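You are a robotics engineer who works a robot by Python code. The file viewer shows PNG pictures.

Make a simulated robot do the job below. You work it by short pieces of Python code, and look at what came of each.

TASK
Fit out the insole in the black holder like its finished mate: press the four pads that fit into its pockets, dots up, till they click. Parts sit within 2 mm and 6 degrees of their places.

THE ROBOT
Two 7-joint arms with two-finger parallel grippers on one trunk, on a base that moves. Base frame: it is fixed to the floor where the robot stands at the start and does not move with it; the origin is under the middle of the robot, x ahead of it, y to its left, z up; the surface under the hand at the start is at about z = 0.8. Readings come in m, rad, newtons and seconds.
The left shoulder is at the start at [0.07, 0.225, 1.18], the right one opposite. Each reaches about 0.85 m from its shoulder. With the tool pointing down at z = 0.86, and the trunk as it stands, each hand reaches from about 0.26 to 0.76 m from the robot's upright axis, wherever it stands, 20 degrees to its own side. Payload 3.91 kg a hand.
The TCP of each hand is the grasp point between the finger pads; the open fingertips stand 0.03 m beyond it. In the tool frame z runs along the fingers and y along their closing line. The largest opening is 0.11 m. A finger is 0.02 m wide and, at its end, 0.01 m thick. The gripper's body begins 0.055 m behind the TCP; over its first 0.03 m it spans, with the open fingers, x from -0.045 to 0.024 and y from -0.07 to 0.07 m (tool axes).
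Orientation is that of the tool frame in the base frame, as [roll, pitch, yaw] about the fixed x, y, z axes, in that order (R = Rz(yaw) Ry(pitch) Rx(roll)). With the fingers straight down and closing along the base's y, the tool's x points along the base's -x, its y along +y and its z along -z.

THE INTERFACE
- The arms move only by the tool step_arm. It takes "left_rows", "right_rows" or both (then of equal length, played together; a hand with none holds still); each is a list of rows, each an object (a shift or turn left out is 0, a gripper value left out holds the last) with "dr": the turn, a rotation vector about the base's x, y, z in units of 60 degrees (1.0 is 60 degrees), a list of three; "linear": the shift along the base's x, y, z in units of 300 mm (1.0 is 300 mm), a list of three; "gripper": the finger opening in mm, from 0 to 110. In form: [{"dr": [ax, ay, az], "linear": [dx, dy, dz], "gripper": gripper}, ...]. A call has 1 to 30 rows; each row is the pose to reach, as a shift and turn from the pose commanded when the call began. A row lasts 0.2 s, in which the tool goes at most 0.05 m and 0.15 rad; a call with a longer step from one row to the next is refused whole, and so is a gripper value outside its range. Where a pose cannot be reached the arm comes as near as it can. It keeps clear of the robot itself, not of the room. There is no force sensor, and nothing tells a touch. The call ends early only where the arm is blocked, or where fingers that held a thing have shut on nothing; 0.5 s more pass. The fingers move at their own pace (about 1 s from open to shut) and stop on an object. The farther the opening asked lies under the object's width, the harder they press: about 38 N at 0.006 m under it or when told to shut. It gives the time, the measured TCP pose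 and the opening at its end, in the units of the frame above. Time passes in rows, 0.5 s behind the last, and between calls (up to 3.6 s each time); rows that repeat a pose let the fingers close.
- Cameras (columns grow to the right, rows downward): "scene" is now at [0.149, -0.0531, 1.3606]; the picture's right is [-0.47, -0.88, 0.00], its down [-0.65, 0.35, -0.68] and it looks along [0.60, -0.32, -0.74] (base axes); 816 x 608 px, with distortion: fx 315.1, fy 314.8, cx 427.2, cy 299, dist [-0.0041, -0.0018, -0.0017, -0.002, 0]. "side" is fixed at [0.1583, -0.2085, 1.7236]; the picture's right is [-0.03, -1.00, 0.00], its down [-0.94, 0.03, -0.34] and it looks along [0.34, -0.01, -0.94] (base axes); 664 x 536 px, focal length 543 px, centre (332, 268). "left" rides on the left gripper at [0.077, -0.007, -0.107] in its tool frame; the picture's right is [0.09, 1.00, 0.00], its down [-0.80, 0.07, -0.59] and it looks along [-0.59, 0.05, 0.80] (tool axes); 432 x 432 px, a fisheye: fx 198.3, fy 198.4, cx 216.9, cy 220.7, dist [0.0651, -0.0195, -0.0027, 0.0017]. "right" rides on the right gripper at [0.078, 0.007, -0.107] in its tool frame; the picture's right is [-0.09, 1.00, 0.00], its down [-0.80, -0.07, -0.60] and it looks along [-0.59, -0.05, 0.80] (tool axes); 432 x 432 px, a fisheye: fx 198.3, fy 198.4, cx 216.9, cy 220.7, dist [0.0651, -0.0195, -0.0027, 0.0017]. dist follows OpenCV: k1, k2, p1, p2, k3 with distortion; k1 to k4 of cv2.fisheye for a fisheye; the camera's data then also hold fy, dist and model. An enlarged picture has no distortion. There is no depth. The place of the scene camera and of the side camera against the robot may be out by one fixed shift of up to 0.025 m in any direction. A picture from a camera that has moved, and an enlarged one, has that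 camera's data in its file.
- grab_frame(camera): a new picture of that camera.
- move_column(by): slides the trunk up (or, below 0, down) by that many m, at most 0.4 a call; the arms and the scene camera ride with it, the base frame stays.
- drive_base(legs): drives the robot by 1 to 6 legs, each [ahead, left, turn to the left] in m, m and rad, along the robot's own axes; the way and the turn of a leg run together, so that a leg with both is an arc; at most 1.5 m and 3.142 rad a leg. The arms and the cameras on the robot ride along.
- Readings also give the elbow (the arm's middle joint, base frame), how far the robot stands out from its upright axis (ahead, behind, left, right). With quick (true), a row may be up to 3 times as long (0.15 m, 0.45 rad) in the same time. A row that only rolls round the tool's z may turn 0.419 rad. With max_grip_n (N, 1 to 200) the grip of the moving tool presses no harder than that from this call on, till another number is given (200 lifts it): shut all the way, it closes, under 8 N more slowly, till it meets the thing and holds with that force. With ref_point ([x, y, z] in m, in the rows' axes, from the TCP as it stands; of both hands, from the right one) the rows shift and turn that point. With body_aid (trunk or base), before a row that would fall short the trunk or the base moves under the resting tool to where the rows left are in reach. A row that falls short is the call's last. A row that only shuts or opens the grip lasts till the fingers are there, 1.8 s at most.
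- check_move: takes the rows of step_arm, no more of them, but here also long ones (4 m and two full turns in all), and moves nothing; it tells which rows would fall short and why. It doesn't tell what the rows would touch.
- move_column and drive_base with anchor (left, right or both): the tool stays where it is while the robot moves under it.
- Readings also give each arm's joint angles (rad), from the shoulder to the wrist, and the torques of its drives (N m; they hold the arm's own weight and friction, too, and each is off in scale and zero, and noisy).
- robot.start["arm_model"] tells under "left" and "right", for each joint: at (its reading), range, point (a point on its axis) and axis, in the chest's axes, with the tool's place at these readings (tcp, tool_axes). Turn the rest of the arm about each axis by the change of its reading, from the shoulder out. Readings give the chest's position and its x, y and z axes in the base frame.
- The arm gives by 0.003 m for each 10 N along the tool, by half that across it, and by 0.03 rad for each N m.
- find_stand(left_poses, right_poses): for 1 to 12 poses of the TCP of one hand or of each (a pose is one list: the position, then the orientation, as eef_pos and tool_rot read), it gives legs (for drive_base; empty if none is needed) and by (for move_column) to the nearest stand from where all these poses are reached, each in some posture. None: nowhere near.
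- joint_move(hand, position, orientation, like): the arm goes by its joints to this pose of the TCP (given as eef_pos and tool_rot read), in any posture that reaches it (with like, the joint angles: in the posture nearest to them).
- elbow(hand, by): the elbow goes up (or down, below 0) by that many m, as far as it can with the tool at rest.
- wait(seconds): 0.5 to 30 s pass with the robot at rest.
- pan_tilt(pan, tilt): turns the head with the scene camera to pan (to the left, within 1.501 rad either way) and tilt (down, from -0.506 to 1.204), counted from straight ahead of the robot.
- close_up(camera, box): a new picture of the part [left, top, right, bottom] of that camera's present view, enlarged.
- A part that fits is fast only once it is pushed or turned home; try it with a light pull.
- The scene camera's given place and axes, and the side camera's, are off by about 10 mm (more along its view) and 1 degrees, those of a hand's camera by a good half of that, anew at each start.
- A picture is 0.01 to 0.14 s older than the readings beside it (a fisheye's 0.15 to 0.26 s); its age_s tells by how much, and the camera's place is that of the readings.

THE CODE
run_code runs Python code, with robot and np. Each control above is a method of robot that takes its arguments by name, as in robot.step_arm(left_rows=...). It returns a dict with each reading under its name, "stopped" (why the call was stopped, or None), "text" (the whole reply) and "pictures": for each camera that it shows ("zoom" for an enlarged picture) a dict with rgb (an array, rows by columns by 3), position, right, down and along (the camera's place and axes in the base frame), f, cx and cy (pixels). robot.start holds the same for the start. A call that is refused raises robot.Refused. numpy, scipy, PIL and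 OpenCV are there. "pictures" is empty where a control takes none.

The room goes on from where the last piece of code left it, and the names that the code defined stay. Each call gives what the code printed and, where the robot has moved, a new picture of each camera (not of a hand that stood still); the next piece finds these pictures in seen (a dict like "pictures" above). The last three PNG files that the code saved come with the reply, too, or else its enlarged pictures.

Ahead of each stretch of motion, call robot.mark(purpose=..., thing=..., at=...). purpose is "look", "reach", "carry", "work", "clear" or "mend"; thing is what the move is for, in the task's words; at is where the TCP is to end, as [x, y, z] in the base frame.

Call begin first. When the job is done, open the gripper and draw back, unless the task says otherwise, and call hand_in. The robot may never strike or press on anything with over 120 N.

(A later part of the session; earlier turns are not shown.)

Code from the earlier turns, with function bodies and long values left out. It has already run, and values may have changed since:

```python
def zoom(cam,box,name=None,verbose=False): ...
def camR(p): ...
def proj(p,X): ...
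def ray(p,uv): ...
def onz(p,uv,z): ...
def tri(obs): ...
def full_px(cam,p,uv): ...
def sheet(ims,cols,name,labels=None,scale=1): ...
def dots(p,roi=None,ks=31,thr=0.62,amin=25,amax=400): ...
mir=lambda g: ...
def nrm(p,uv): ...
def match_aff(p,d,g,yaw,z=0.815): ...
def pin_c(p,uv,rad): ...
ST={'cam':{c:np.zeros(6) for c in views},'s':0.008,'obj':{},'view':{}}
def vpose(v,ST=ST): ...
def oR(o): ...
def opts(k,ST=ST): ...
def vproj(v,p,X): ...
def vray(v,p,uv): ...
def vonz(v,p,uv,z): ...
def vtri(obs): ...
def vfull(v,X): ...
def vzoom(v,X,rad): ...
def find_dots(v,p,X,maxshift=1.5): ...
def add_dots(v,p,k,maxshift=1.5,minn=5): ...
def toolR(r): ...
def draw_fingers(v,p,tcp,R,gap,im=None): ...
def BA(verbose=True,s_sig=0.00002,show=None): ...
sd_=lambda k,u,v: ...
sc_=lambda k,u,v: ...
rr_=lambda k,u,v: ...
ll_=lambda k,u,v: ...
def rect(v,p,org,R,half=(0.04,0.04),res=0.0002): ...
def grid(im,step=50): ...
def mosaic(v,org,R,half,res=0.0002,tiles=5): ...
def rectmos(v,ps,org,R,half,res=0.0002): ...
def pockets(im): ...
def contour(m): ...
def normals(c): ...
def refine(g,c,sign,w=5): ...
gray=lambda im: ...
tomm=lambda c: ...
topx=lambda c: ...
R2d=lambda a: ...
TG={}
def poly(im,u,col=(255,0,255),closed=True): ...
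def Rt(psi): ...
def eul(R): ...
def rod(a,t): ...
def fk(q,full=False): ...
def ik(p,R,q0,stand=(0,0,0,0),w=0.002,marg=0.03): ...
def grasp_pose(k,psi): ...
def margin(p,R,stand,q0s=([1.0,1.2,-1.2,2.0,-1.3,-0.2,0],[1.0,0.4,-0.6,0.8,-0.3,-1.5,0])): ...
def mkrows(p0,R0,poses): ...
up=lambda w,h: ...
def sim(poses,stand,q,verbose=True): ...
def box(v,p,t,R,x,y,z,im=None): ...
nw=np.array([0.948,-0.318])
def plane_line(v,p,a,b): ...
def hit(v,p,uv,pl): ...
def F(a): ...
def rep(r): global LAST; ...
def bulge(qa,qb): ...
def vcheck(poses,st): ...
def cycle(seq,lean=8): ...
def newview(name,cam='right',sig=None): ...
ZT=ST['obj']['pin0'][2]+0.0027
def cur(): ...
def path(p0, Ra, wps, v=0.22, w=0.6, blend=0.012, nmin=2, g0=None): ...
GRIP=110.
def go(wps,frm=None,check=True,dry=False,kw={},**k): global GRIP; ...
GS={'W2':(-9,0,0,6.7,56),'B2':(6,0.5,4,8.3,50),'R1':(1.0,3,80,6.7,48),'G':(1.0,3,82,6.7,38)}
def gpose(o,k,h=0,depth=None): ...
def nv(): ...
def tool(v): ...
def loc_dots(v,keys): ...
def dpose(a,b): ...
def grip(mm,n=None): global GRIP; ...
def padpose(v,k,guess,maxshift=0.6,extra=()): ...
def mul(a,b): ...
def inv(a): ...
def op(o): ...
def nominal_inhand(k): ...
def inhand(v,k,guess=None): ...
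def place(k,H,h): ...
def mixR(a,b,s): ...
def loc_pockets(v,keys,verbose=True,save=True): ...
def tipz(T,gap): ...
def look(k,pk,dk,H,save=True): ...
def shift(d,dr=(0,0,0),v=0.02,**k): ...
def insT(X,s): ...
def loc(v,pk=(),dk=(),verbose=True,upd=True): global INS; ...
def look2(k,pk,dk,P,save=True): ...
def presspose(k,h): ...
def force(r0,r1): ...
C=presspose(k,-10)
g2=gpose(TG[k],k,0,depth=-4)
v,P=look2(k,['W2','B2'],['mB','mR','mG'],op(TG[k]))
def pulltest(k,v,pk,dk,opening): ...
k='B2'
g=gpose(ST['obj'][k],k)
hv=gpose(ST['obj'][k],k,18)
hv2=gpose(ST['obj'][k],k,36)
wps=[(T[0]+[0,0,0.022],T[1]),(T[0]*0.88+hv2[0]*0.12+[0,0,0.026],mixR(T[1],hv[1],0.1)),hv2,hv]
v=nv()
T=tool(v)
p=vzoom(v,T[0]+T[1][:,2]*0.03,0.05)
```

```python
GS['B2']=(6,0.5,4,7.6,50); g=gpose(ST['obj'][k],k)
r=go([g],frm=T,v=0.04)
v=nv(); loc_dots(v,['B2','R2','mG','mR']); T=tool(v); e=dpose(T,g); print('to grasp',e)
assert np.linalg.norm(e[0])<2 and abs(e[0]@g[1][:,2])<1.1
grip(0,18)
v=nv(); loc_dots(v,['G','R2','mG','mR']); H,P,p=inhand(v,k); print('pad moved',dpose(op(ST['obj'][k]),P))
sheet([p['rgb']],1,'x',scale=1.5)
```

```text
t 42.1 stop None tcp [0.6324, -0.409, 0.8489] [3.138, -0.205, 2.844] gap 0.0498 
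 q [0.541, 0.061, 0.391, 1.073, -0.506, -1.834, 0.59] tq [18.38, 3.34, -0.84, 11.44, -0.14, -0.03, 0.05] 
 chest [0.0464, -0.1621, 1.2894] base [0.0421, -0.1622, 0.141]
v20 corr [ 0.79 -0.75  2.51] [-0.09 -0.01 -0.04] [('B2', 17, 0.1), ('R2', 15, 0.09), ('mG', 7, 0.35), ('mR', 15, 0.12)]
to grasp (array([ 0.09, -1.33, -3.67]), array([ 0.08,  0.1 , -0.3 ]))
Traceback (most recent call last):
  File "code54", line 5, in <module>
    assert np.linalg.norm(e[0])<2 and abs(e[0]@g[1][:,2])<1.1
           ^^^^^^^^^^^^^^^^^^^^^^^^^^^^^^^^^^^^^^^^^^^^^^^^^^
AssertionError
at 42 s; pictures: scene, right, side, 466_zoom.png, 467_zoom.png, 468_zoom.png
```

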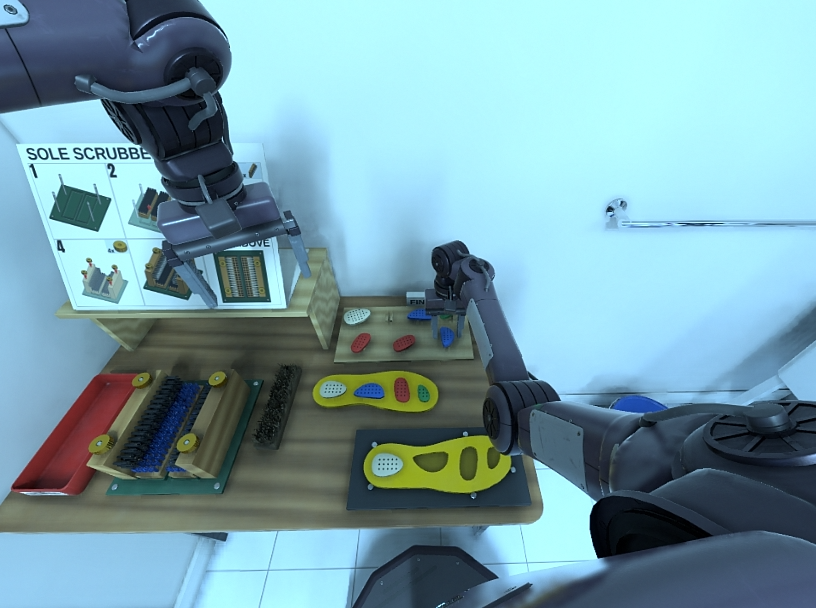

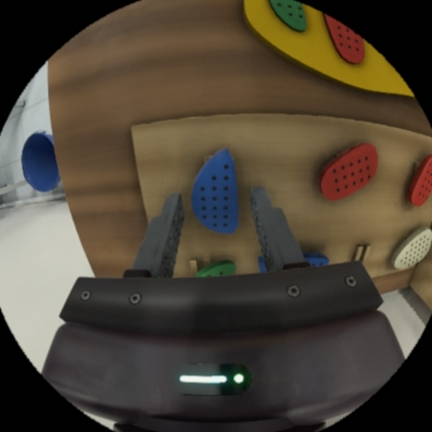

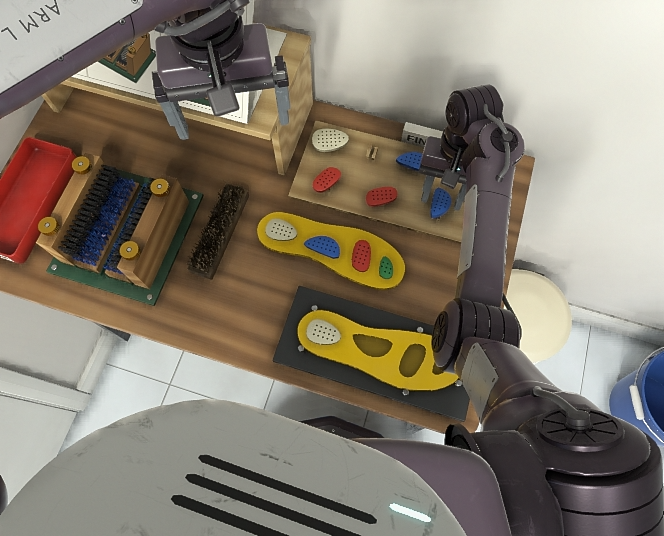

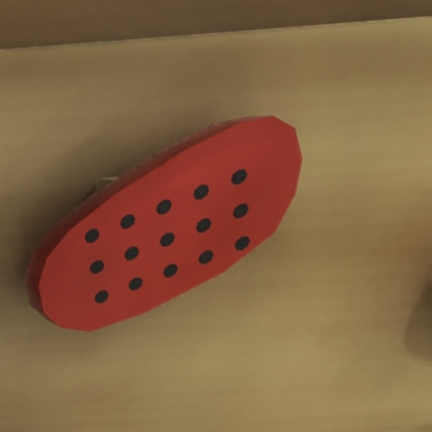

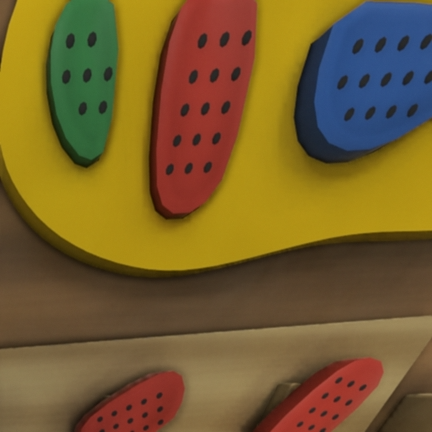

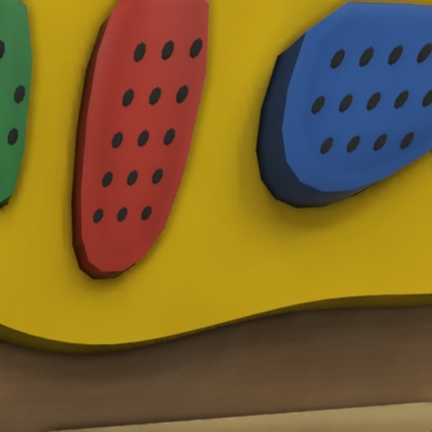

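```python
r=shift([0.0,-1.0,-3.2])
v=nv(); loc_dots(v,['B2','R2','mG','mR']); T=tool(v); e=dpose(T,g); print('to grasp',e)
assert np.linalg.norm(e[0])<2.2 and abs(e[0]@g[1][:,2])<1.3
grip(0,18)
v=nv(); loc_dots(v,['R2','mG','mR','R1']); H,P,p=inhand(v,k); print('pad moved',dpose(op(ST['obj'][k]),P))
sheet([p['rgb']],1,'x',scale=1.5)
```

```text
t 42.7 stop None tcp [0.633, -0.4095, 0.8455] [3.138, -0.205, 2.844] gap 0.0498 
 q [0.543, 0.068, 0.387, 1.059, -0.504, -1.822, 0.588] tq [17.41, 3.11, -0.72, 11.86, -0.21, -0.08, 0.06] 
 chest [0.0465, -0.1621, 1.2894] base [0.0421, -0.1622, 0.141]
v21 corr [1.05 0.51 3.09] [-0.08  0.09 -0.05] [('B2', 17, 0.1), ('R2', 15, 0.09), ('mG', 7, 0.33), ('mR', 15, 0.11)]
to grasp (array([ 0.11, -0.58, -0.71]), array([ 0.07,  0.06, -0.27]))
t 44.5 stop None tcp [0.6326, -0.4097, 0.8453] [3.136, -0.207, 2.844] gap 0.0331 
 q [0.543, 0.068, 0.391, 1.059, -0.503, -1.822, 0.586] tq [18.11, 3.18, -0.5, 11.45, -0.18, -0.08, 0.04] 
 chest [0.0463, -0.1621, 1.2894] base [0.0421, -0.1622, 0.141]
v22 corr [ 0.44 -1.03  0.5 ] [-0.   -0.12  0.02] [('R2', 15, 0.06), ('mG', 7, 0.75), ('mR', 15, 0.16), ('R1', 12, 2.79)]
B2 dots [17] rms 0.08
in hand vs nominal (tool axes) (array([ 0.51,  0.17, -1.73]), array([-0.  ,  0.34,  0.33]))
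pad moved (array([-0.96, -0.32,  0.39]), array([ 0.18,  0.22, -0.06]))
at 45 s; pictures: scene, right, side, x.png
```

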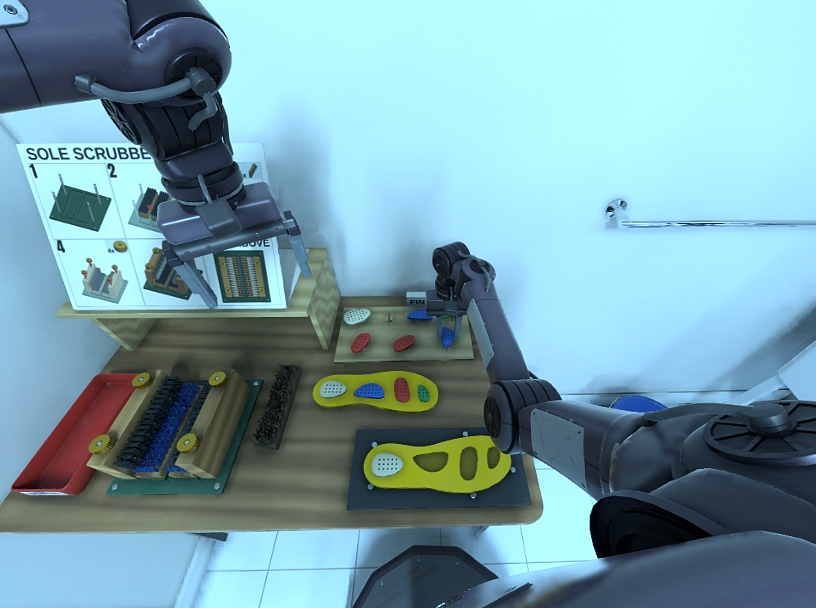

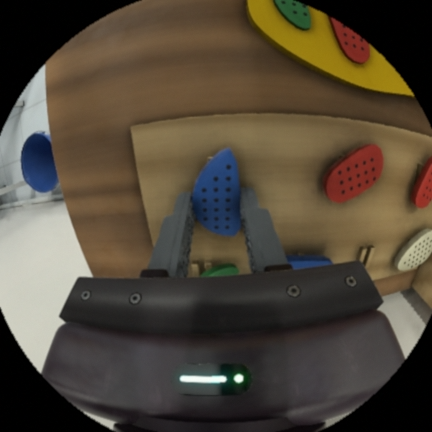

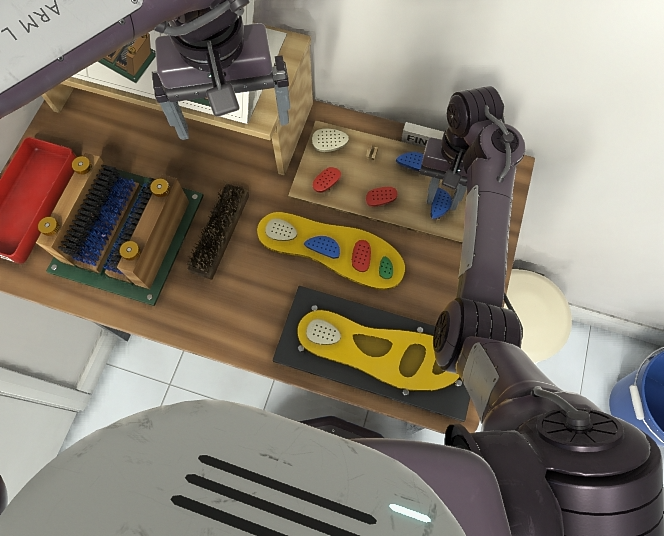

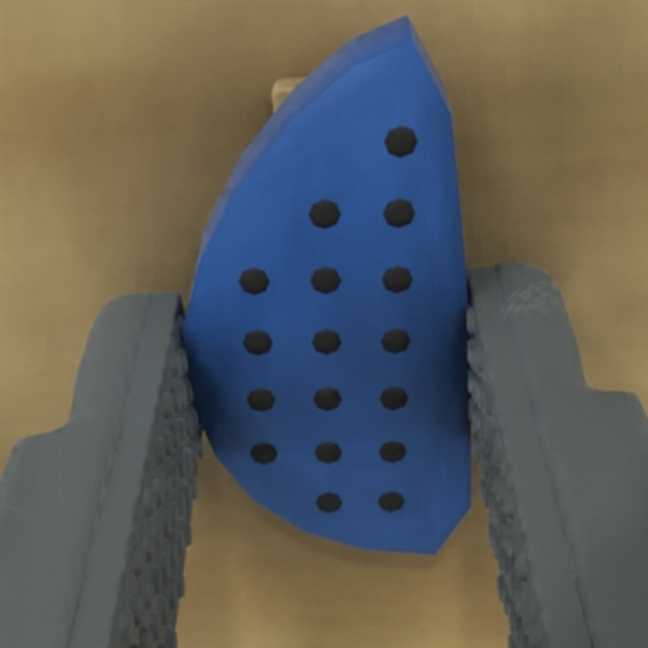

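```python
def go(wps,frm=None,check=True,dry=False,kw={},hold=2,**k):
    global GRIP
    p0,Ra=cur() if frm is None else frm
    ps=path(p0,Ra,wps,**k); rows=mkrows(p0,Ra,ps); rows+=[rows[-1]]*hold
    if check:
        t=robot.check_move(right_rows=rows)['text']
        if 'every row' not in t or dry: print(len(rows),t)
        if dry: return 'every row' in t
        assert 'every row' in t
    r=robot.step_arm(right_rows=rows,**kw); rep(r)
    if ps[-1][2] is not None: GRIP=ps[-1][2]
    return r
T=tool(v); e=place(k,H,10)
robot.mark(purpose='carry',thing='blue arch pad',at=F(place(k,H,3)[0]))
r=go([(T[0]+[0,0,0.025],T[1]),(T[0]*0.85+e[0]*0.15+[0,0,0.034],mixR(T[1],e[1],0.12)),(e[0]+[0,0,0.018],e[1]),e],frm=T,w=0.66,v=0.15)
v,H,P=look(k,['B2','W2','R1'],['mW','mB','mR','mG'],H)
```

```text
t 49.0 stop None tcp [0.3636, -0.267, 0.857] [-3.138, 0.011, 1.307] gap 0.0331 
 q [-0.431, 0.15, -0.298, 2.183, -0.003, -1.735, 2.307] tq [3.28, -0.52, 0.06, 12.16, -0.11, 0.1, 0.04] 
 chest [0.0467, -0.1625, 1.2898] base [0.0421, -0.1622, 0.141]
v23 corr [-0.83  0.2   1.07] [ 0.05 -0.13 -0.  ] insole [-0.46  0.62] -0.01 [('pB2', 42, 0.07), ('poB2', 88, 0.09), ('poW2', 182, 0.15), ('pR1', 150, 0.08)] [('mR', 15, 0.06), ('mG', 7, 0.07)]
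B2 dots [17] rms 0.06
in hand vs nominal (tool axes) (array([ 0.37,  0.16, -1.52]), array([0.14, 0.26, 0.35]))
pad to target (array([-1.75, -1.87, -8.87]), array([ 0.22, -0.16,  0.14])) tips above insole [7.1 7.2 6.9 7. ]
at 49 s; pictures: scene, right, side, x.png
```

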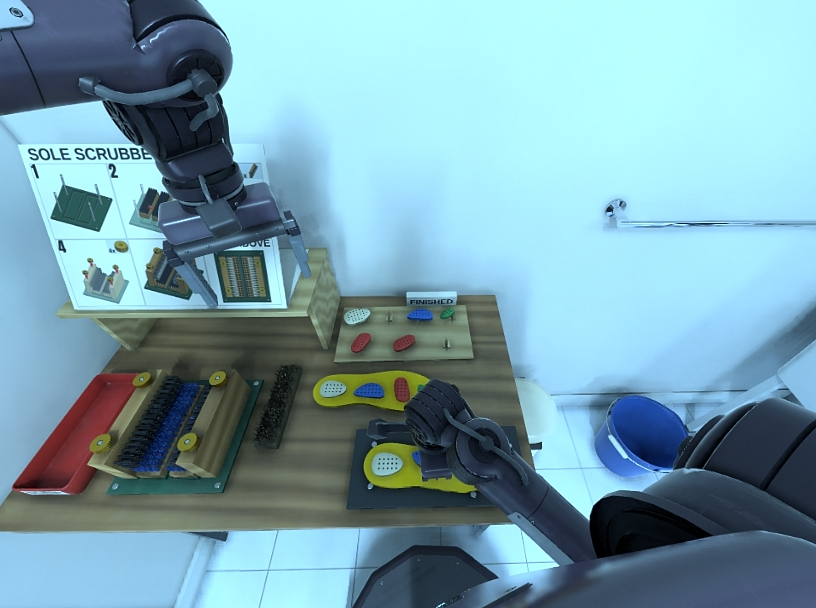

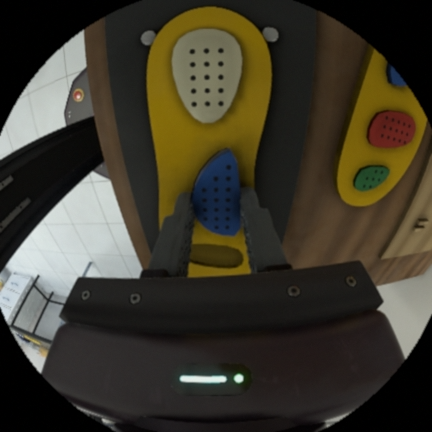

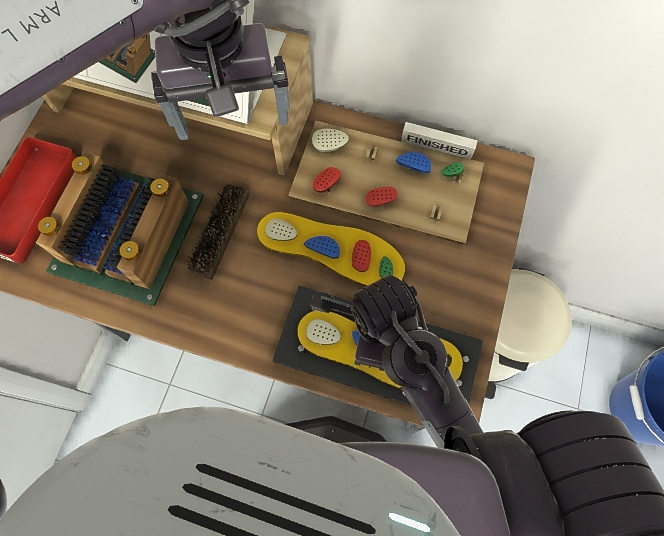

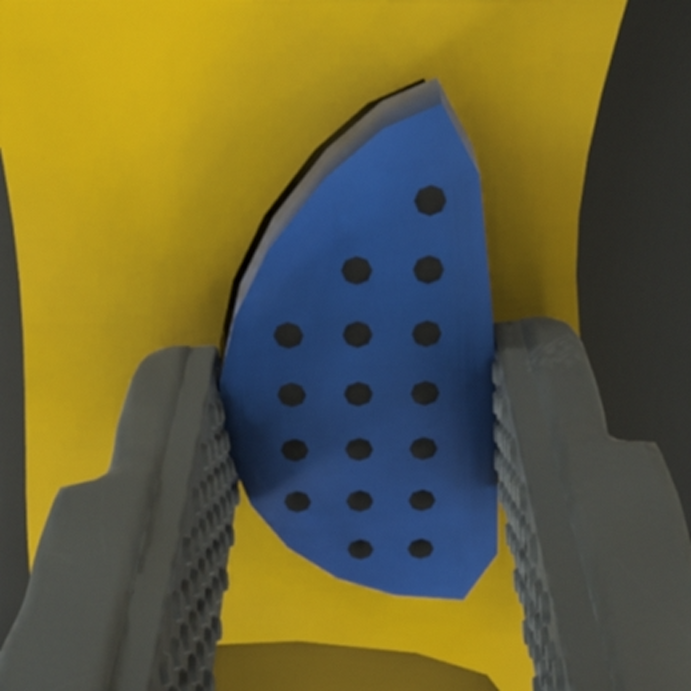

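```python
PKS=['B2','W2','R1']; DKS=['mB','mR','mG']
r=go([place(k,H,5.7)],frm=tool(v),v=0.02)
v,H,P=look(k,PKS,DKS,H)
```

```text
t 50.0 stop None tcp [0.3618, -0.2688, 0.8547] [-3.139, 0.0, 1.311] gap 0.0331 
 q [-0.449, 0.141, -0.283, 2.187, -0.002, -1.717, 2.288] tq [3.04, 0.27, -0.34, 12.46, -0.12, 0.0, 0.09] 
 chest [0.0466, -0.1625, 1.2898] base [0.0421, -0.1622, 0.141]
v24 corr [0.81 0.04 0.3 ] [-0.01 -0.1  -0.08] insole [-0.49  0.73] -0.06 [('pB2', 52, 0.15), ('poB2', 93, 0.09), ('poW2', 187, 0.2), ('pR1', 150, 0.09)] [('mR', 15, 0.07), ('mG', 7, 0.04)]
B2 dots [17] rms 0.05
in hand vs nominal (tool axes) (array([ 0.35,  0.13, -1.42]), array([0.18, 0.25, 0.39]))
pad to target (array([-0.78,  0.63, -6.37]), array([-0.33, -0.05,  0.17])) tips above insole [4.6 4.6 4.6 4.6]
at 50 s; pictures: scene, side, x.png
```

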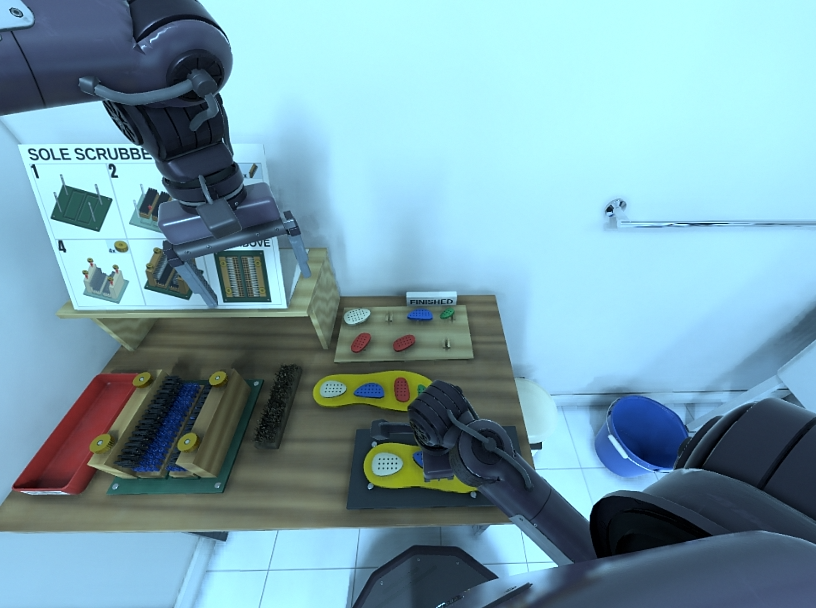

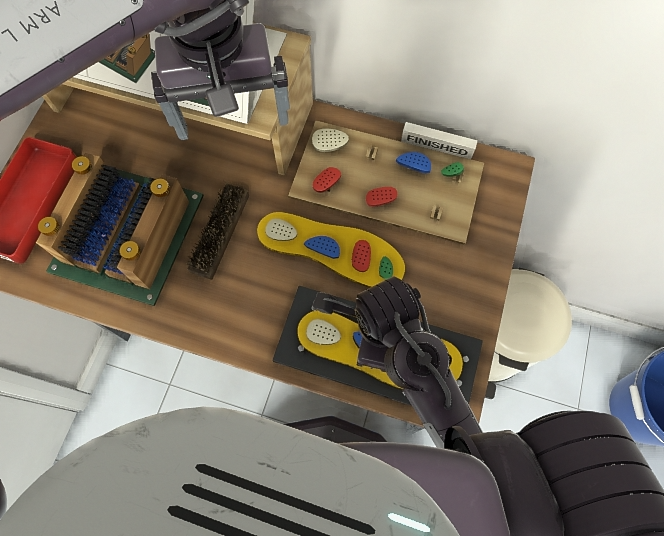

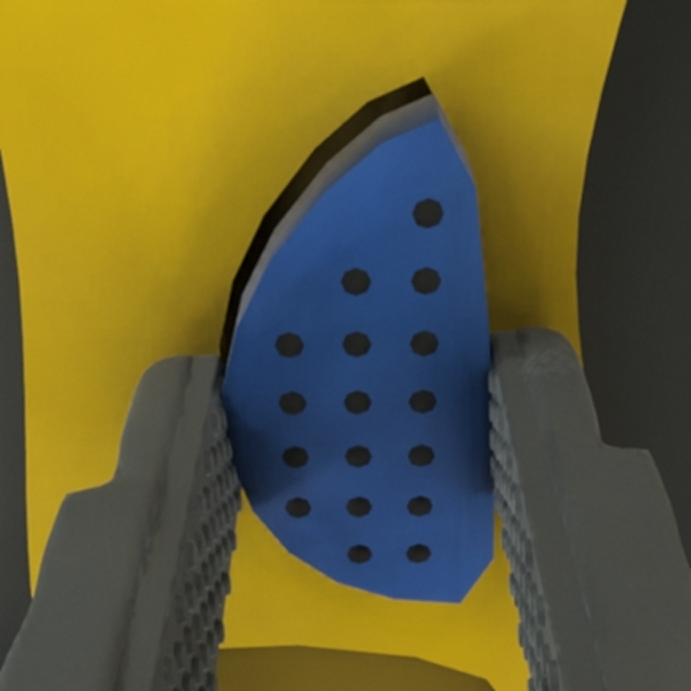

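```python
def insert(P,k,hend=2.4):
    d,dr=dpose(P,op(TG[k])); T=cur()
    return go([(T[0]+np.array([d[0],d[1],min(0,d[2]+5.8)])/1000,T[1]),(T[0]+np.array([d[0],d[1],d[2]+hend])/1000,T[1])],frm=T,v=0.007,blend=0.0003)
r=insert(P,k,2.2)
v,H,P=look(k,PKS,DKS,H)
```

```text
t 51.7 stop None tcp [0.3599, -0.2697, 0.8505] [-3.141, 0.0, 1.311] gap 0.0331 
 q [-0.456, 0.147, -0.286, 2.182, 0.0, -1.702, 2.293] tq [1.46, 0.33, -0.39, 11.64, -0.1, -0.13, 0.09] 
 chest [0.0467, -0.1625, 1.2898] base [0.0421, -0.1622, 0.141]
v25 corr [-0.09 -0.28  0.11] [ 0.02 -0.09 -0.02] insole [-0.87  0.49] -0.14 [('pB2', 10, 0.46), ('poB2', 98, 0.09), ('poW2', 180, 0.1), ('pR1', 154, 0.08), ('poR1', 7, 0.01)] [('mR', 15, 0.04), ('mG', 7, 0.04)]
B2 dots [17] rms 0.06
in hand vs nominal (tool axes) (array([ 0.37,  0.13, -1.45]), array([0.15, 0.25, 0.39]))
pad to target (array([ 0.51,  0.09, -2.42]), array([-0.27,  0.08,  0.09])) tips above insole [0.6 0.7 0.6 0.7]
at 52 s; pictures: scene, right, side, x.png
```

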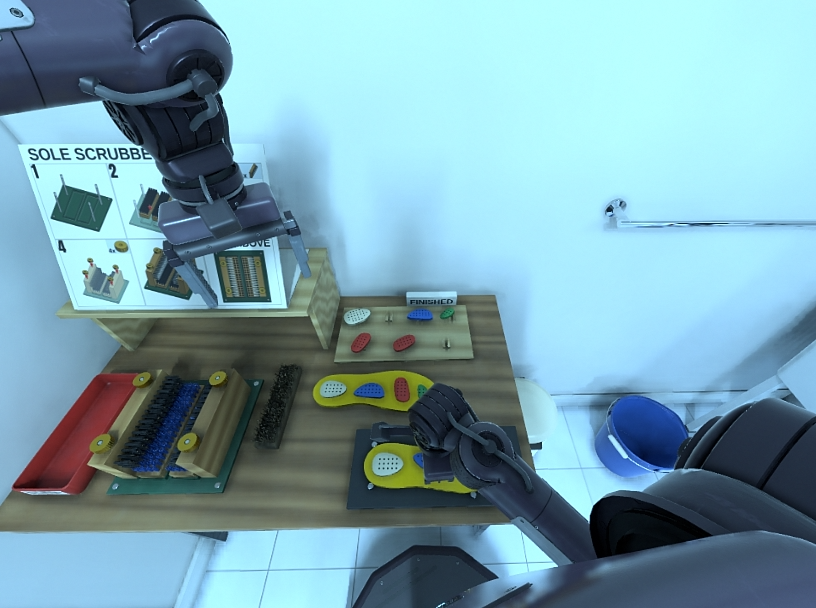

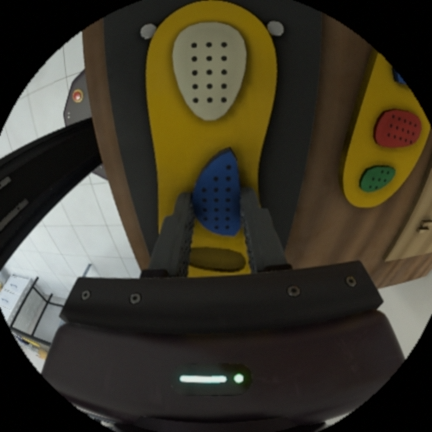

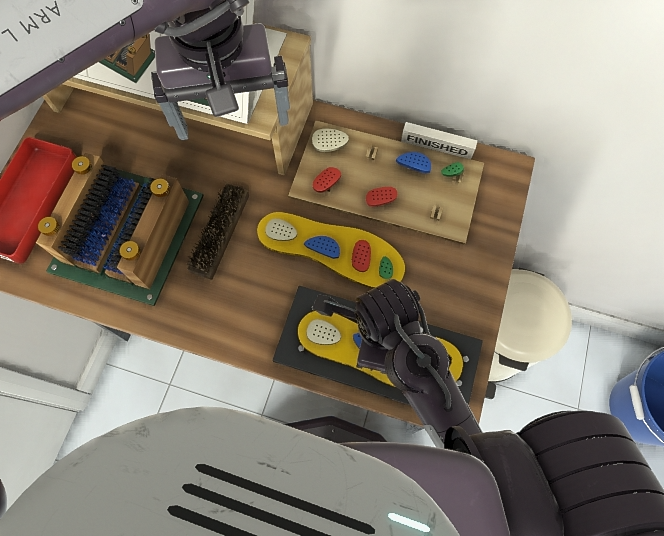

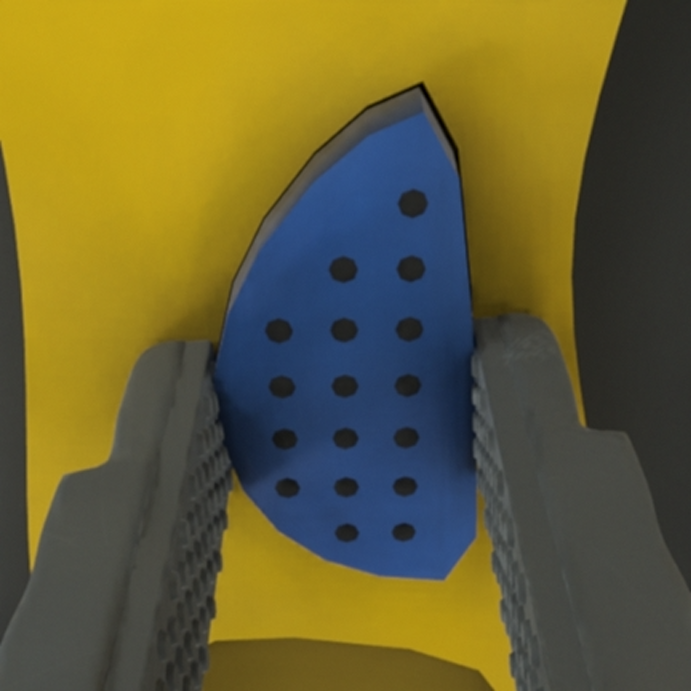

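```python
def release_press(k,name,P,opening,PKS,DKS,over=10):
    robot.mark(purpose='clear',thing=name,at=F(cur()[0]))
    grip(opening)
    v,P=look2(k,PKS,DKS,P); d,dr=dpose(P,op(TG[k]))
    assert abs(d[2])<1.8 and np.hypot(d[0],d[1])<1 and np.abs(dr).max()<2.5
    T=tool(v); a=presspose(k,6)
    robot.mark(purpose='work',thing=name,at=F(presspose(k,0)[0]))
    r0=go([(np.r_[T[0][:2],a[0][2]-0.001],T[1],opening),(a[0],a[1],2)],frm=T,v=0.03,blend=0.001,kw={'max_grip_n':200},hold=0)
    assert LAST['right_finger_gap']<0.022
    r1=go([presspose(k,-over)],frm=a,v=0.02,hold=0); print('force',force(r0,r1))
    assert r1['stopped'] is None
    g2=gpose(TG[k],k,0,depth=-4)
    go([presspose(k,3)+(2,),g2+(opening,)],frm=presspose(k,-over),v=0.03,blend=0.001,hold=1)
    v,P=look2(k,PKS,DKS,op(TG[k])); print(dpose(tool(v),g2))
    return v,P
v,P=release_press(k,'blue arch pad',P,42,PKS,DKS)
```

```text
t 52.5 stop None tcp [0.3596, -0.2697, 0.8505] [-3.141, 0.0, 1.311] gap 0.0419 
 q [-0.456, 0.147, -0.286, 2.182, 0.0, -1.702, 2.292] tq [2.56, -0.21, -0.08, 11.48, -0.1, 0.07, 0.09] 
 chest [0.0463, -0.1625, 1.2898] base [0.042, -0.1622, 0.141]
v26 corr [-0.34 -0.46  0.34] [ 0.1 -0.1  0. ] insole [0.35 0.07] -0.2 [('pB2', 9, 0.35), ('poB2', 90, 0.01), ('poW2', 194, 0.2), ('pR1', 187, 0.09)] [('mR', 14, 0.06), ('mG', 7, 0.04)]
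B2 dots [17] rms 0.06
pad to target (array([ 0.13,  0.01, -0.82]), array([-0.09,  0.06,  0.68])) tips above insole [0.7 0.8 0.7 0.8]
t 53.9 stop None tcp [0.3646, -0.2666, 0.8626] [-3.139, 0.006, 1.31] gap 0.0004 
 q [-0.428, 0.147, -0.298, 2.197, 0.003, -1.752, 2.3] tq [3.31, 0.21, -0.38, 12.6, -0.12, -0.03, 0.11] 
 chest [0.0468, -0.1624, 1.2898] base [0.0421, -0.1622, 0.141]
t 55.5 stop None tcp [0.3633, -0.2662, 0.8582] [3.141, 0.004, 1.308] gap 0.0004 
 q [-0.424, 0.143, -0.295, 2.178, 0.007, -1.733, 2.292] tq [-1.17, 0.18, -0.45, 0.47, -0.1, 0.96, 0.05] 
 chest [0.0419, -0.1619, 1.2913] base [0.042, -0.1623, 0.141]
force [  8.5   4.1 -37.2]
t 57.7 stop None tcp [0.3627, -0.2691, 0.8616] [-3.137, 0.006, 1.309] gap 0.0423 
 q [-0.445, 0.131, -0.274, 2.201, -0.024, -1.742, 2.299] tq [2.42, 0.24, -0.26, 12.11, -0.06, 0.13, 0.07] 
 chest [0.0457, -0.1615, 1.2894] base [0.042, -0.1622, 0.141]
v27 corr [ 0.16 -0.61  1.2 ] [ 0.05 -0.13 -0.01] insole [ 0.21 -0.55] -0.25 [('pB2', 8, 0.22), ('poB2', 99, 0.09), ('poW2', 213, 0.2), ('pR1', 170, 0.08)] [('mR', 15, 0.06), ('mG', 7, 0.04)]
B2 dots [17] rms 0.07
pad to target (array([ 0.09, -0.05,  0.27]), array([0.  , 0.04, 0.62])) tips above insole [11.3 11.3 11.3 11.2]
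(array([-0.51,  0.93, -0.02]), array([ 0.11, -0.1 , -0.33]))
at 58 s; pictures: scene, right, side, x.png
```

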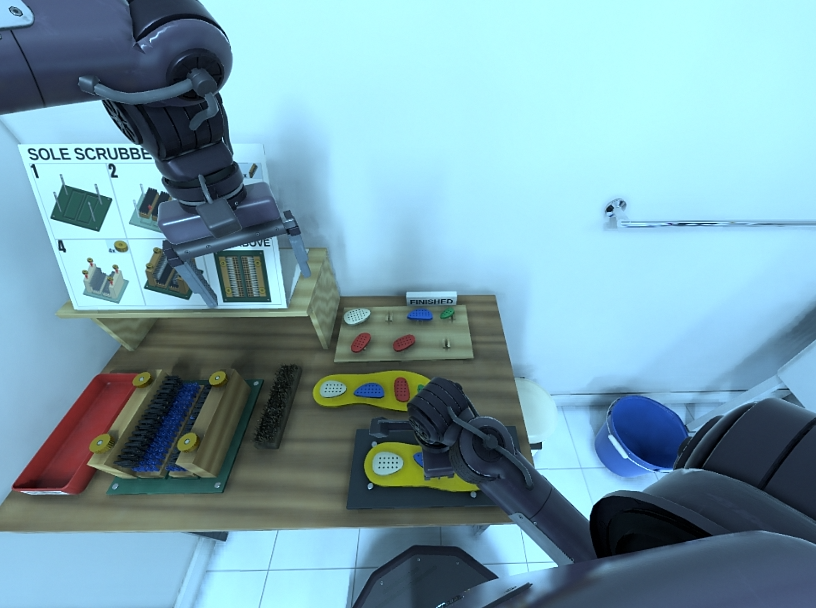

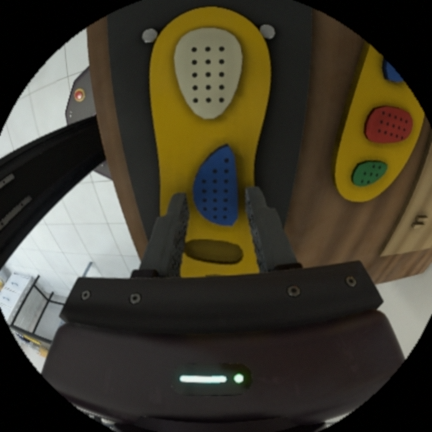

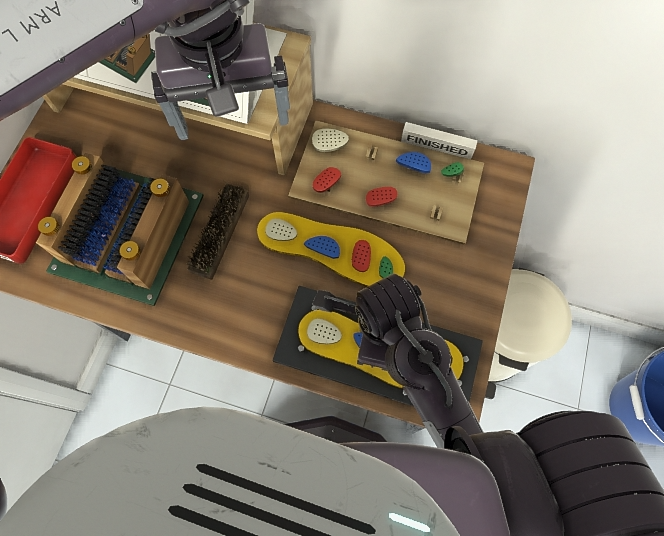

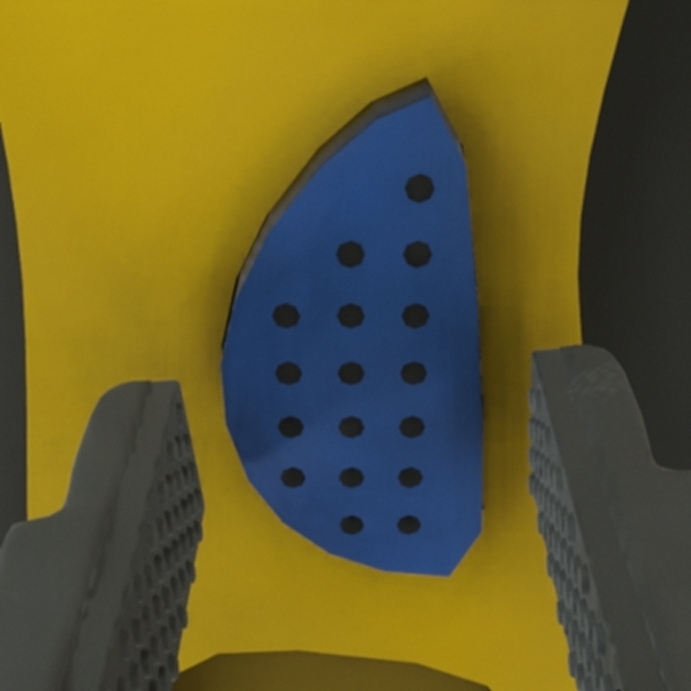

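```python
robot.mark(purpose='work',thing='blue arch pad',at=F(gpose(TG[k],k,0,depth=4.5)[0]))
def pulltest(k,v,pk,dk,clear=0.7):
    d=(TG[k][2]-ZT)*1000-clear; g3=gpose(TG[k],k,0,depth=d)
    go([g3],frm=tool(v),v=0.025,hold=0)
    ra=grip(0,4)
    v,P=look2(k,pk,dk,op(TG[k]),False); A=zoom('right',[110,70,330,290]); Ta=tool(v)
    rb=shift([0,0,2.2],v=0.008,hold=1); print('force',force(ra,rb))
    v=nv(); loc(v,(),dk,upd=False); P2,_=padpose(v,k,P); print('tool rose',dpose(Ta,tool(v)),'pad rose',dpose(P,P2)); B=zoom('right',[110,70,330,290])
    df=np.clip(128+2*(B['rgb']*(A['rgb'].mean()/B['rgb'].mean())-A['rgb']),0,255).astype(np.uint8); sheet([A['rgb'],B['rgb'],df],3,'x',scale=1.4)
    return v
v=pulltest(k,v,PKS,DKS,1.0)
```

```text
t 59.0 stop None tcp [0.3599, -0.2689, 0.8521] [-3.137, 0.005, 1.299] gap 0.042 
 q [-0.45, 0.136, -0.278, 2.176, -0.017, -1.712, 2.306] tq [1.73, 0.26, -0.4, 12.06, -0.09, 0.16, 0.14] 
 chest [0.0454, -0.1615, 1.2895] base [0.0421, -0.1622, 0.141]
t 60.2 stop None tcp [0.3603, -0.2691, 0.8521] [-3.139, 0.004, 1.299] gap 0.0335 
 q [-0.45, 0.136, -0.276, 2.178, -0.017, -1.71, 2.306] tq [2.01, 0.24, -0.56, 11.27, -0.13, -0.05, 0.1] 
 chest [0.0456, -0.1615, 1.2895] base [0.0421, -0.1622, 0.141]
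v28 corr [ 1.08 -0.46  0.09] [ 0.1  -0.15 -0.01] insole [ 0.42 -0.33] 0.12 [('pB2', 9, 0.3), ('poB2', 95, 0.1), ('poW2', 179, 0.11), ('pR1', 157, 0.09)] [('mR', 14, 0.06), ('mG', 7, 0.07)]
B2 dots [17] rms 0.05
pad to target (array([ 0.08, -0.05,  0.23]), array([-0.1 ,  0.05,  0.58])) tips above insole [0.8 0.7 0.7 0.7]
t 61.1 stop None tcp [0.3603, -0.2696, 0.8531] [-3.137, 0.004, 1.299] gap 0.0335 
 q [-0.452, 0.134, -0.276, 2.183, -0.017, -1.716, 2.304] tq [2.24, -0.22, -0.14, 13.05, -0.11, -0.02, 0.04] 
 chest [0.0458, -0.1616, 1.2894] base [0.0421, -0.1622, 0.141]
force [-1.4 -0.6  5.3]
v29 corr [ 0.93 -0.56 -0.04] [ 0.03 -0.05 -0.05] insole [0. 0.] 0.0 [] [('mR', 15, 0.04), ('mG', 7, 0.06)]
B2 dots [17] rms 0.06
tool rose (array([-0.09, -0.06,  1.27]), array([-0.04,  0.14, -0.  ])) pad rose (array([-0.22, -0.04,  1.27]), array([-0.02,  0.15, -0.03]))
at 61 s; pictures: scene, right, side, x.png
```

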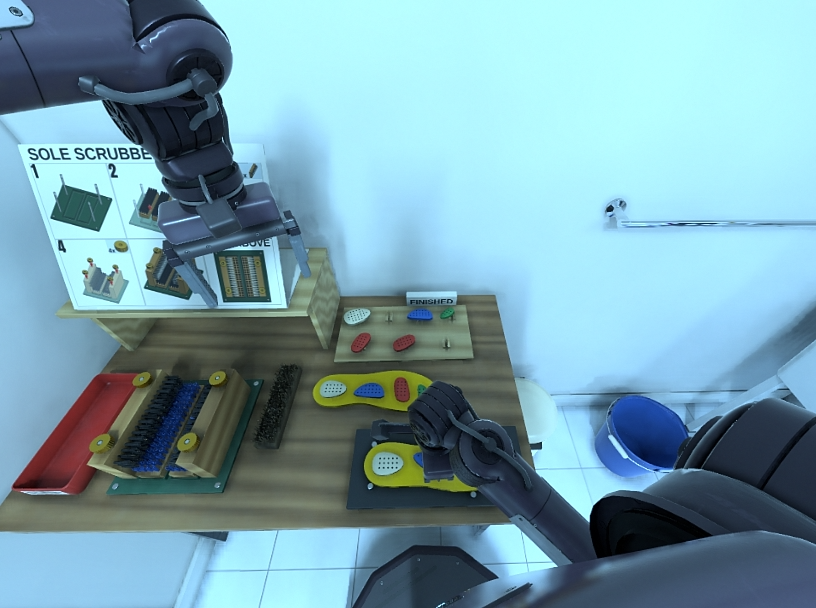

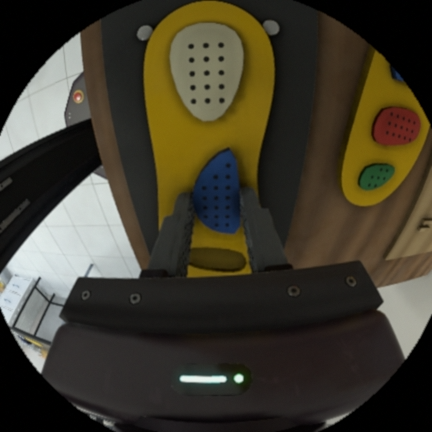

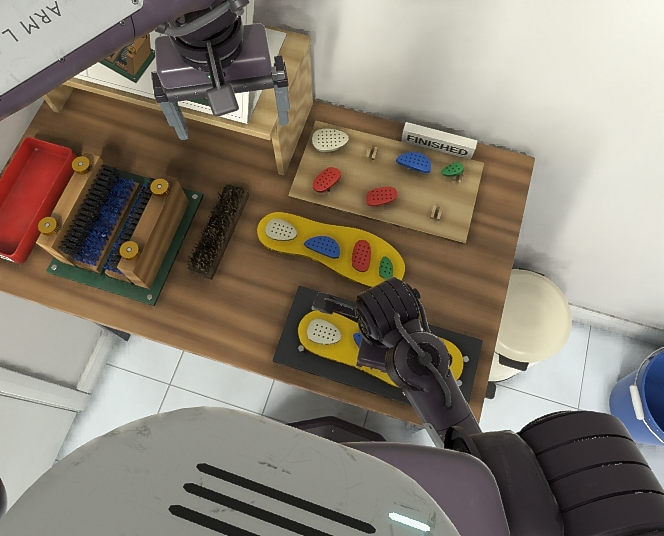

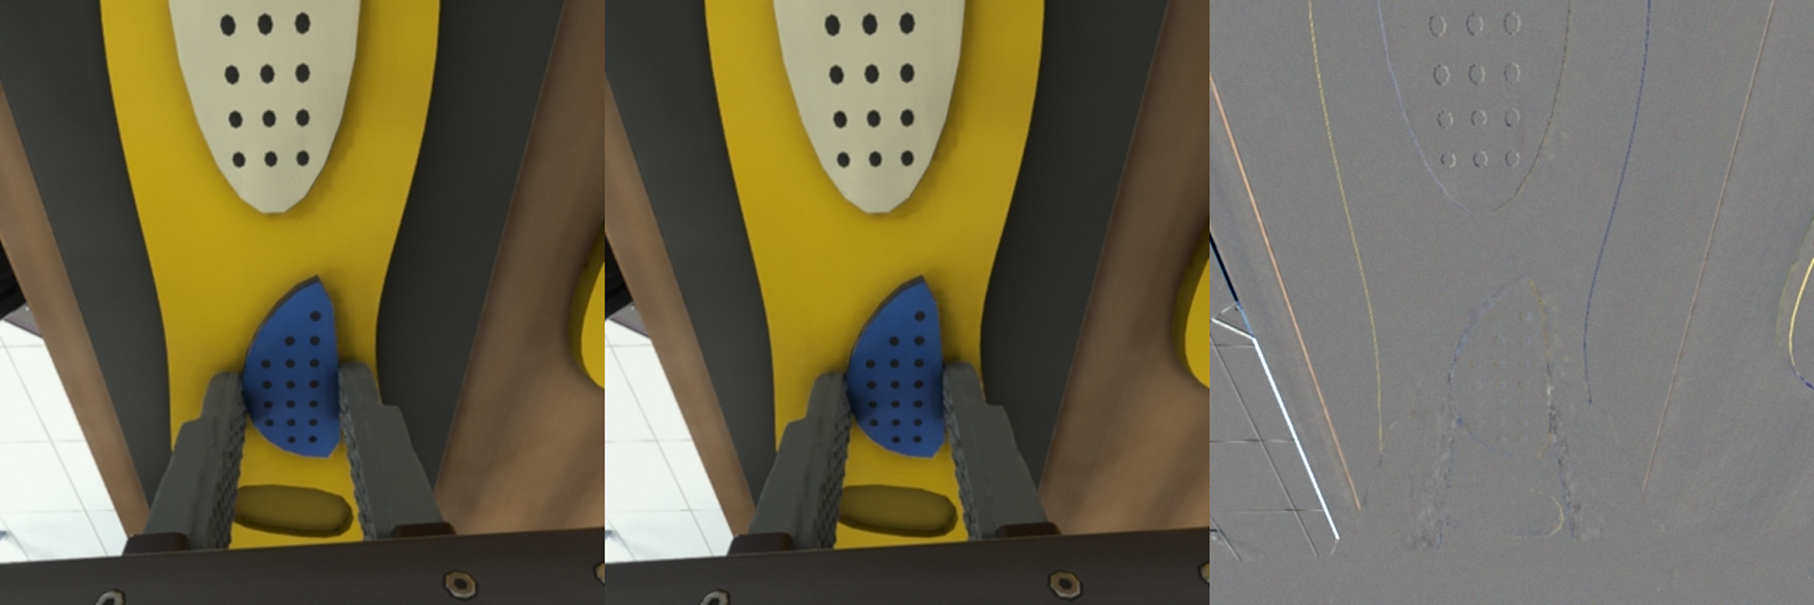

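```python
def boxpts(x,y,z,n=5): return np.array(np.meshgrid(np.linspace(*x,n),np.linspace(*y,n),np.linspace(*z,n))).reshape(3,-1).T
th=np.linspace(0,2*np.pi,24)
HP={'body':boxpts((-.024,.024),(-.058,.058),(-.055,-.095)),'motor':boxpts((-.045,0),(-.025,.025),(-.06,-.095)),'cam':boxpts((.06,.105),(-.012,.026),(-.09,-.135)),
    'wrist':np.vstack([np.c_[r_*np.cos(th),r_*np.sin(th),np.full(24,z_)] for r_,z_ in((.04,-.1),(.04,-.13),(.05,-.15),(.065,-.19),(.05,-.23))])}
def clear(poses):
    out={}
    for nm,pts in HP.items():
        ds=[];dw=[]
        for w_ in poses:
            X=w_[0]+pts@w_[1].T; a=(X[:,:2]-[0.6714,-0.1102])@[0.947,-0.321]; b=(X[:,:2]-[0.6714,-0.1102])@[0.321,0.947]
            ds.append(np.linalg.norm(np.c_[np.minimum(a,0),np.minimum(b,0),np.maximum(X[:,2]-0.984,0)],axis=1).min()); dw.append((0.885-X[:,:2]@nw).min())
        out[nm]=(round(min(ds)*1000),round(min(dw)*1000))
    return out
T=tool(v); k='R1'; GS['R1']=(1.0,3,80,6.8,48); g=gpose(ST['obj'][k],k); hv=gpose(ST['obj'][k],k,16); hv2=gpose(ST['obj'][k],k,32)
wps=[(T[0]+[0,0,0.022],T[1]),(T[0]*0.88+hv2[0]*0.12+[0,0,0.026],mixR(T[1],hv[1],0.12)),(T[0]*0.25+hv2[0]*0.75+[0,0,0.010],hv[1]),hv2,hv]
c=clear(path(*T,wps)+[g]); print(c); assert min(min(a) for a in c.values())>10
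robot.mark(purpose='clear',thing='blue arch pad',at=F(T[0]))
grip(48,15)
robot.mark(purpose='reach',thing='red pad',at=F(g[0]))
r=go(wps,frm=T,w=0.66,v=0.16)
v=nv(); loc_dots(v,['R1','R2','W1','mW','mB']); T=tool(v); print('to grasp',dpose(T,g))
p=vzoom(v,T[0]+T[1][:,2]*0.03,0.05); sheet([p['rgb']],1,'x',scale=1.2)
```

```text
{'body': (18, 128), 'motor': (58, 124), 'cam': (29, 217), 'wrist': (34, 110)}
t 61.9 stop None tcp [0.3604, -0.2697, 0.8536] [-3.135, 0.001, 1.3] gap 0.0477 
 q [-0.452, 0.133, -0.274, 2.185, -0.017, -1.717, 2.302] tq [2.67, -0.55, -0.31, 12.27, -0.13, 0.07, 0.07] 
 chest [0.0457, -0.1615, 1.2895] base [0.0421, -0.1622, 0.141]
t 66.0 stop None tcp [0.6801, -0.1995, 0.8649] [3.138, 0.002, 2.355] gap 0.0477 
 q [0.66, -0.093, -0.11, 0.935, -0.257, -1.593, 1.326] tq [19.69, -1.11, 0.0, 12.68, -0.18, 0.03, 0.1] 
 chest [0.0486, -0.1628, 1.2887] base [0.0421, -0.1622, 0.141]
v30 corr [ 1.6  -0.19  0.54] [ 0.16  0.04 -0.09] [('R1', 15, 0.1), ('R2', 15, 0.13), ('W1', 6, 1.48), ('mW', 15, 0.1), ('mB', 17, 0.11)]
to grasp (array([  1.62,   0.25, -16.22]), array([-0.32,  0.18, -0.08]))
at 66 s; pictures: scene, right, side, x.png
```

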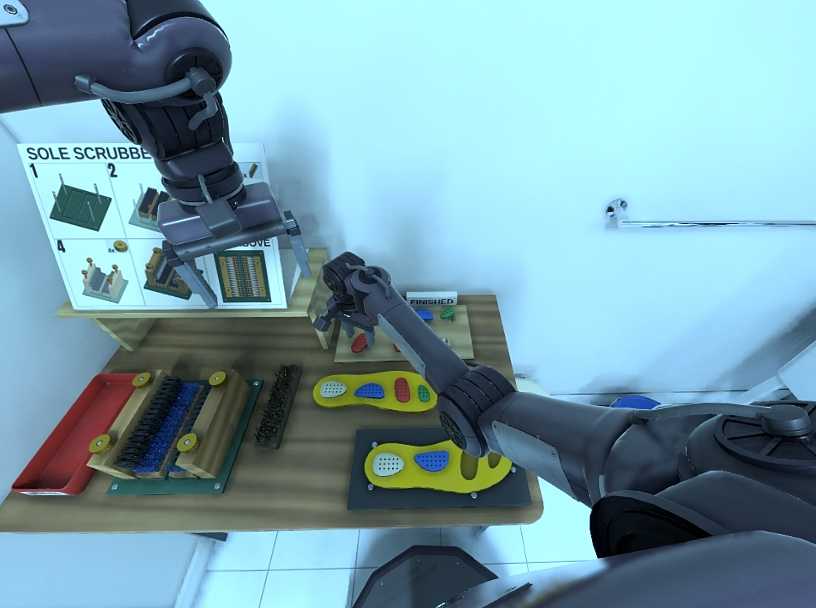

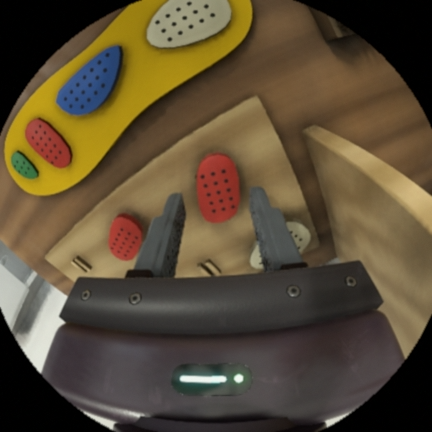

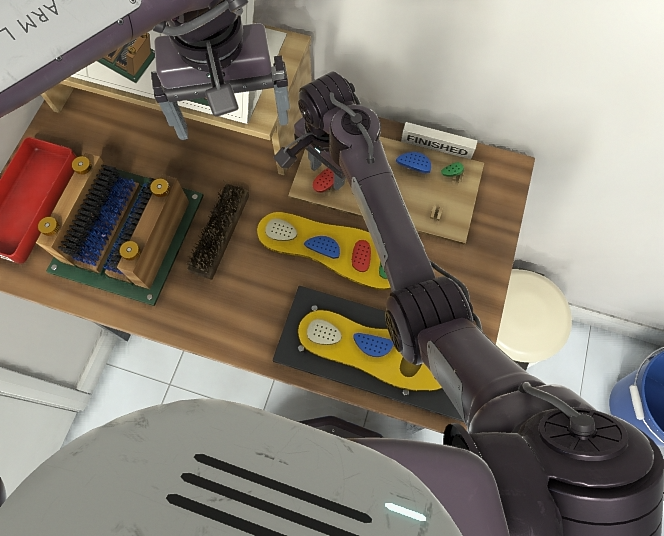

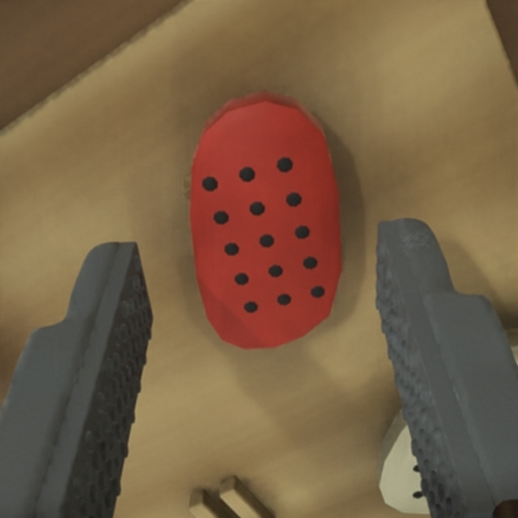

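```python
r=go([g],frm=T,v=0.04,hold=1)
v=nv(); loc_dots(v,['R1','R2','mW','mB']); T=tool(v); e=dpose(T,g); print('to grasp',e)
assert np.linalg.norm(e[0])<2.2 and abs(e[0]@g[1][:,2])<1.3
grip(0,18)
v=nv(); loc_dots(v,['R2','mW','mB']); H,P,p=inhand(v,k); print('pad moved',dpose(op(ST['obj'][k]),P))
sheet([p['rgb']],1,'x',scale=1.2)
```

```text
t 67.3 stop None tcp [0.6811, -0.1971, 0.8477] [-3.135, 0.004, 2.355] gap 0.0477 
 q [0.684, -0.089, -0.131, 0.855, -0.239, -1.545, 1.325] tq [20.49, -1.42, -0.1, 12.5, -0.12, 0.08, 0.06] 
 chest [0.0486, -0.1628, 1.2887] base [0.0421, -0.1622, 0.141]
v31 corr [-0.58 -1.36  1.98] [ 0.11 -0.06 -0.09] [('R1', 15, 0.13), ('R2', 15, 0.08), ('mW', 15, 0.15), ('mB', 17, 0.08)]
to grasp (array([ 0.72, -0.97, -1.05]), array([ 0.2 , -0.21, -0.02]))
t 69.2 stop None tcp [0.6814, -0.197, 0.8475] [-3.138, 0.002, 2.352] gap 0.0325 
 q [0.684, -0.091, -0.127, 0.855, -0.237, -1.541, 1.323] tq [19.54, -1.99, 0.12, 12.38, -0.21, 0.14, 0.03] 
 chest [0.0485, -0.1629, 1.2887] base [0.0421, -0.1622, 0.141]
v32 corr [ 0.06 -0.3   1.54] [ 0.18 -0.11 -0.06] [('R2', 15, 0.05), ('mW', 15, 0.07), ('mB', 17, 0.07)]
R1 dots [15] rms 0.06
in hand vs nominal (tool axes) (array([-1.05, -0.48, -0.15]), array([-0.57,  0.64, -0.16]))
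pad moved (array([ 0.59, -0.34,  0.36]), array([0.94, 0.04, 0.14]))
at 69 s; pictures: scene, right, side, x.png
```

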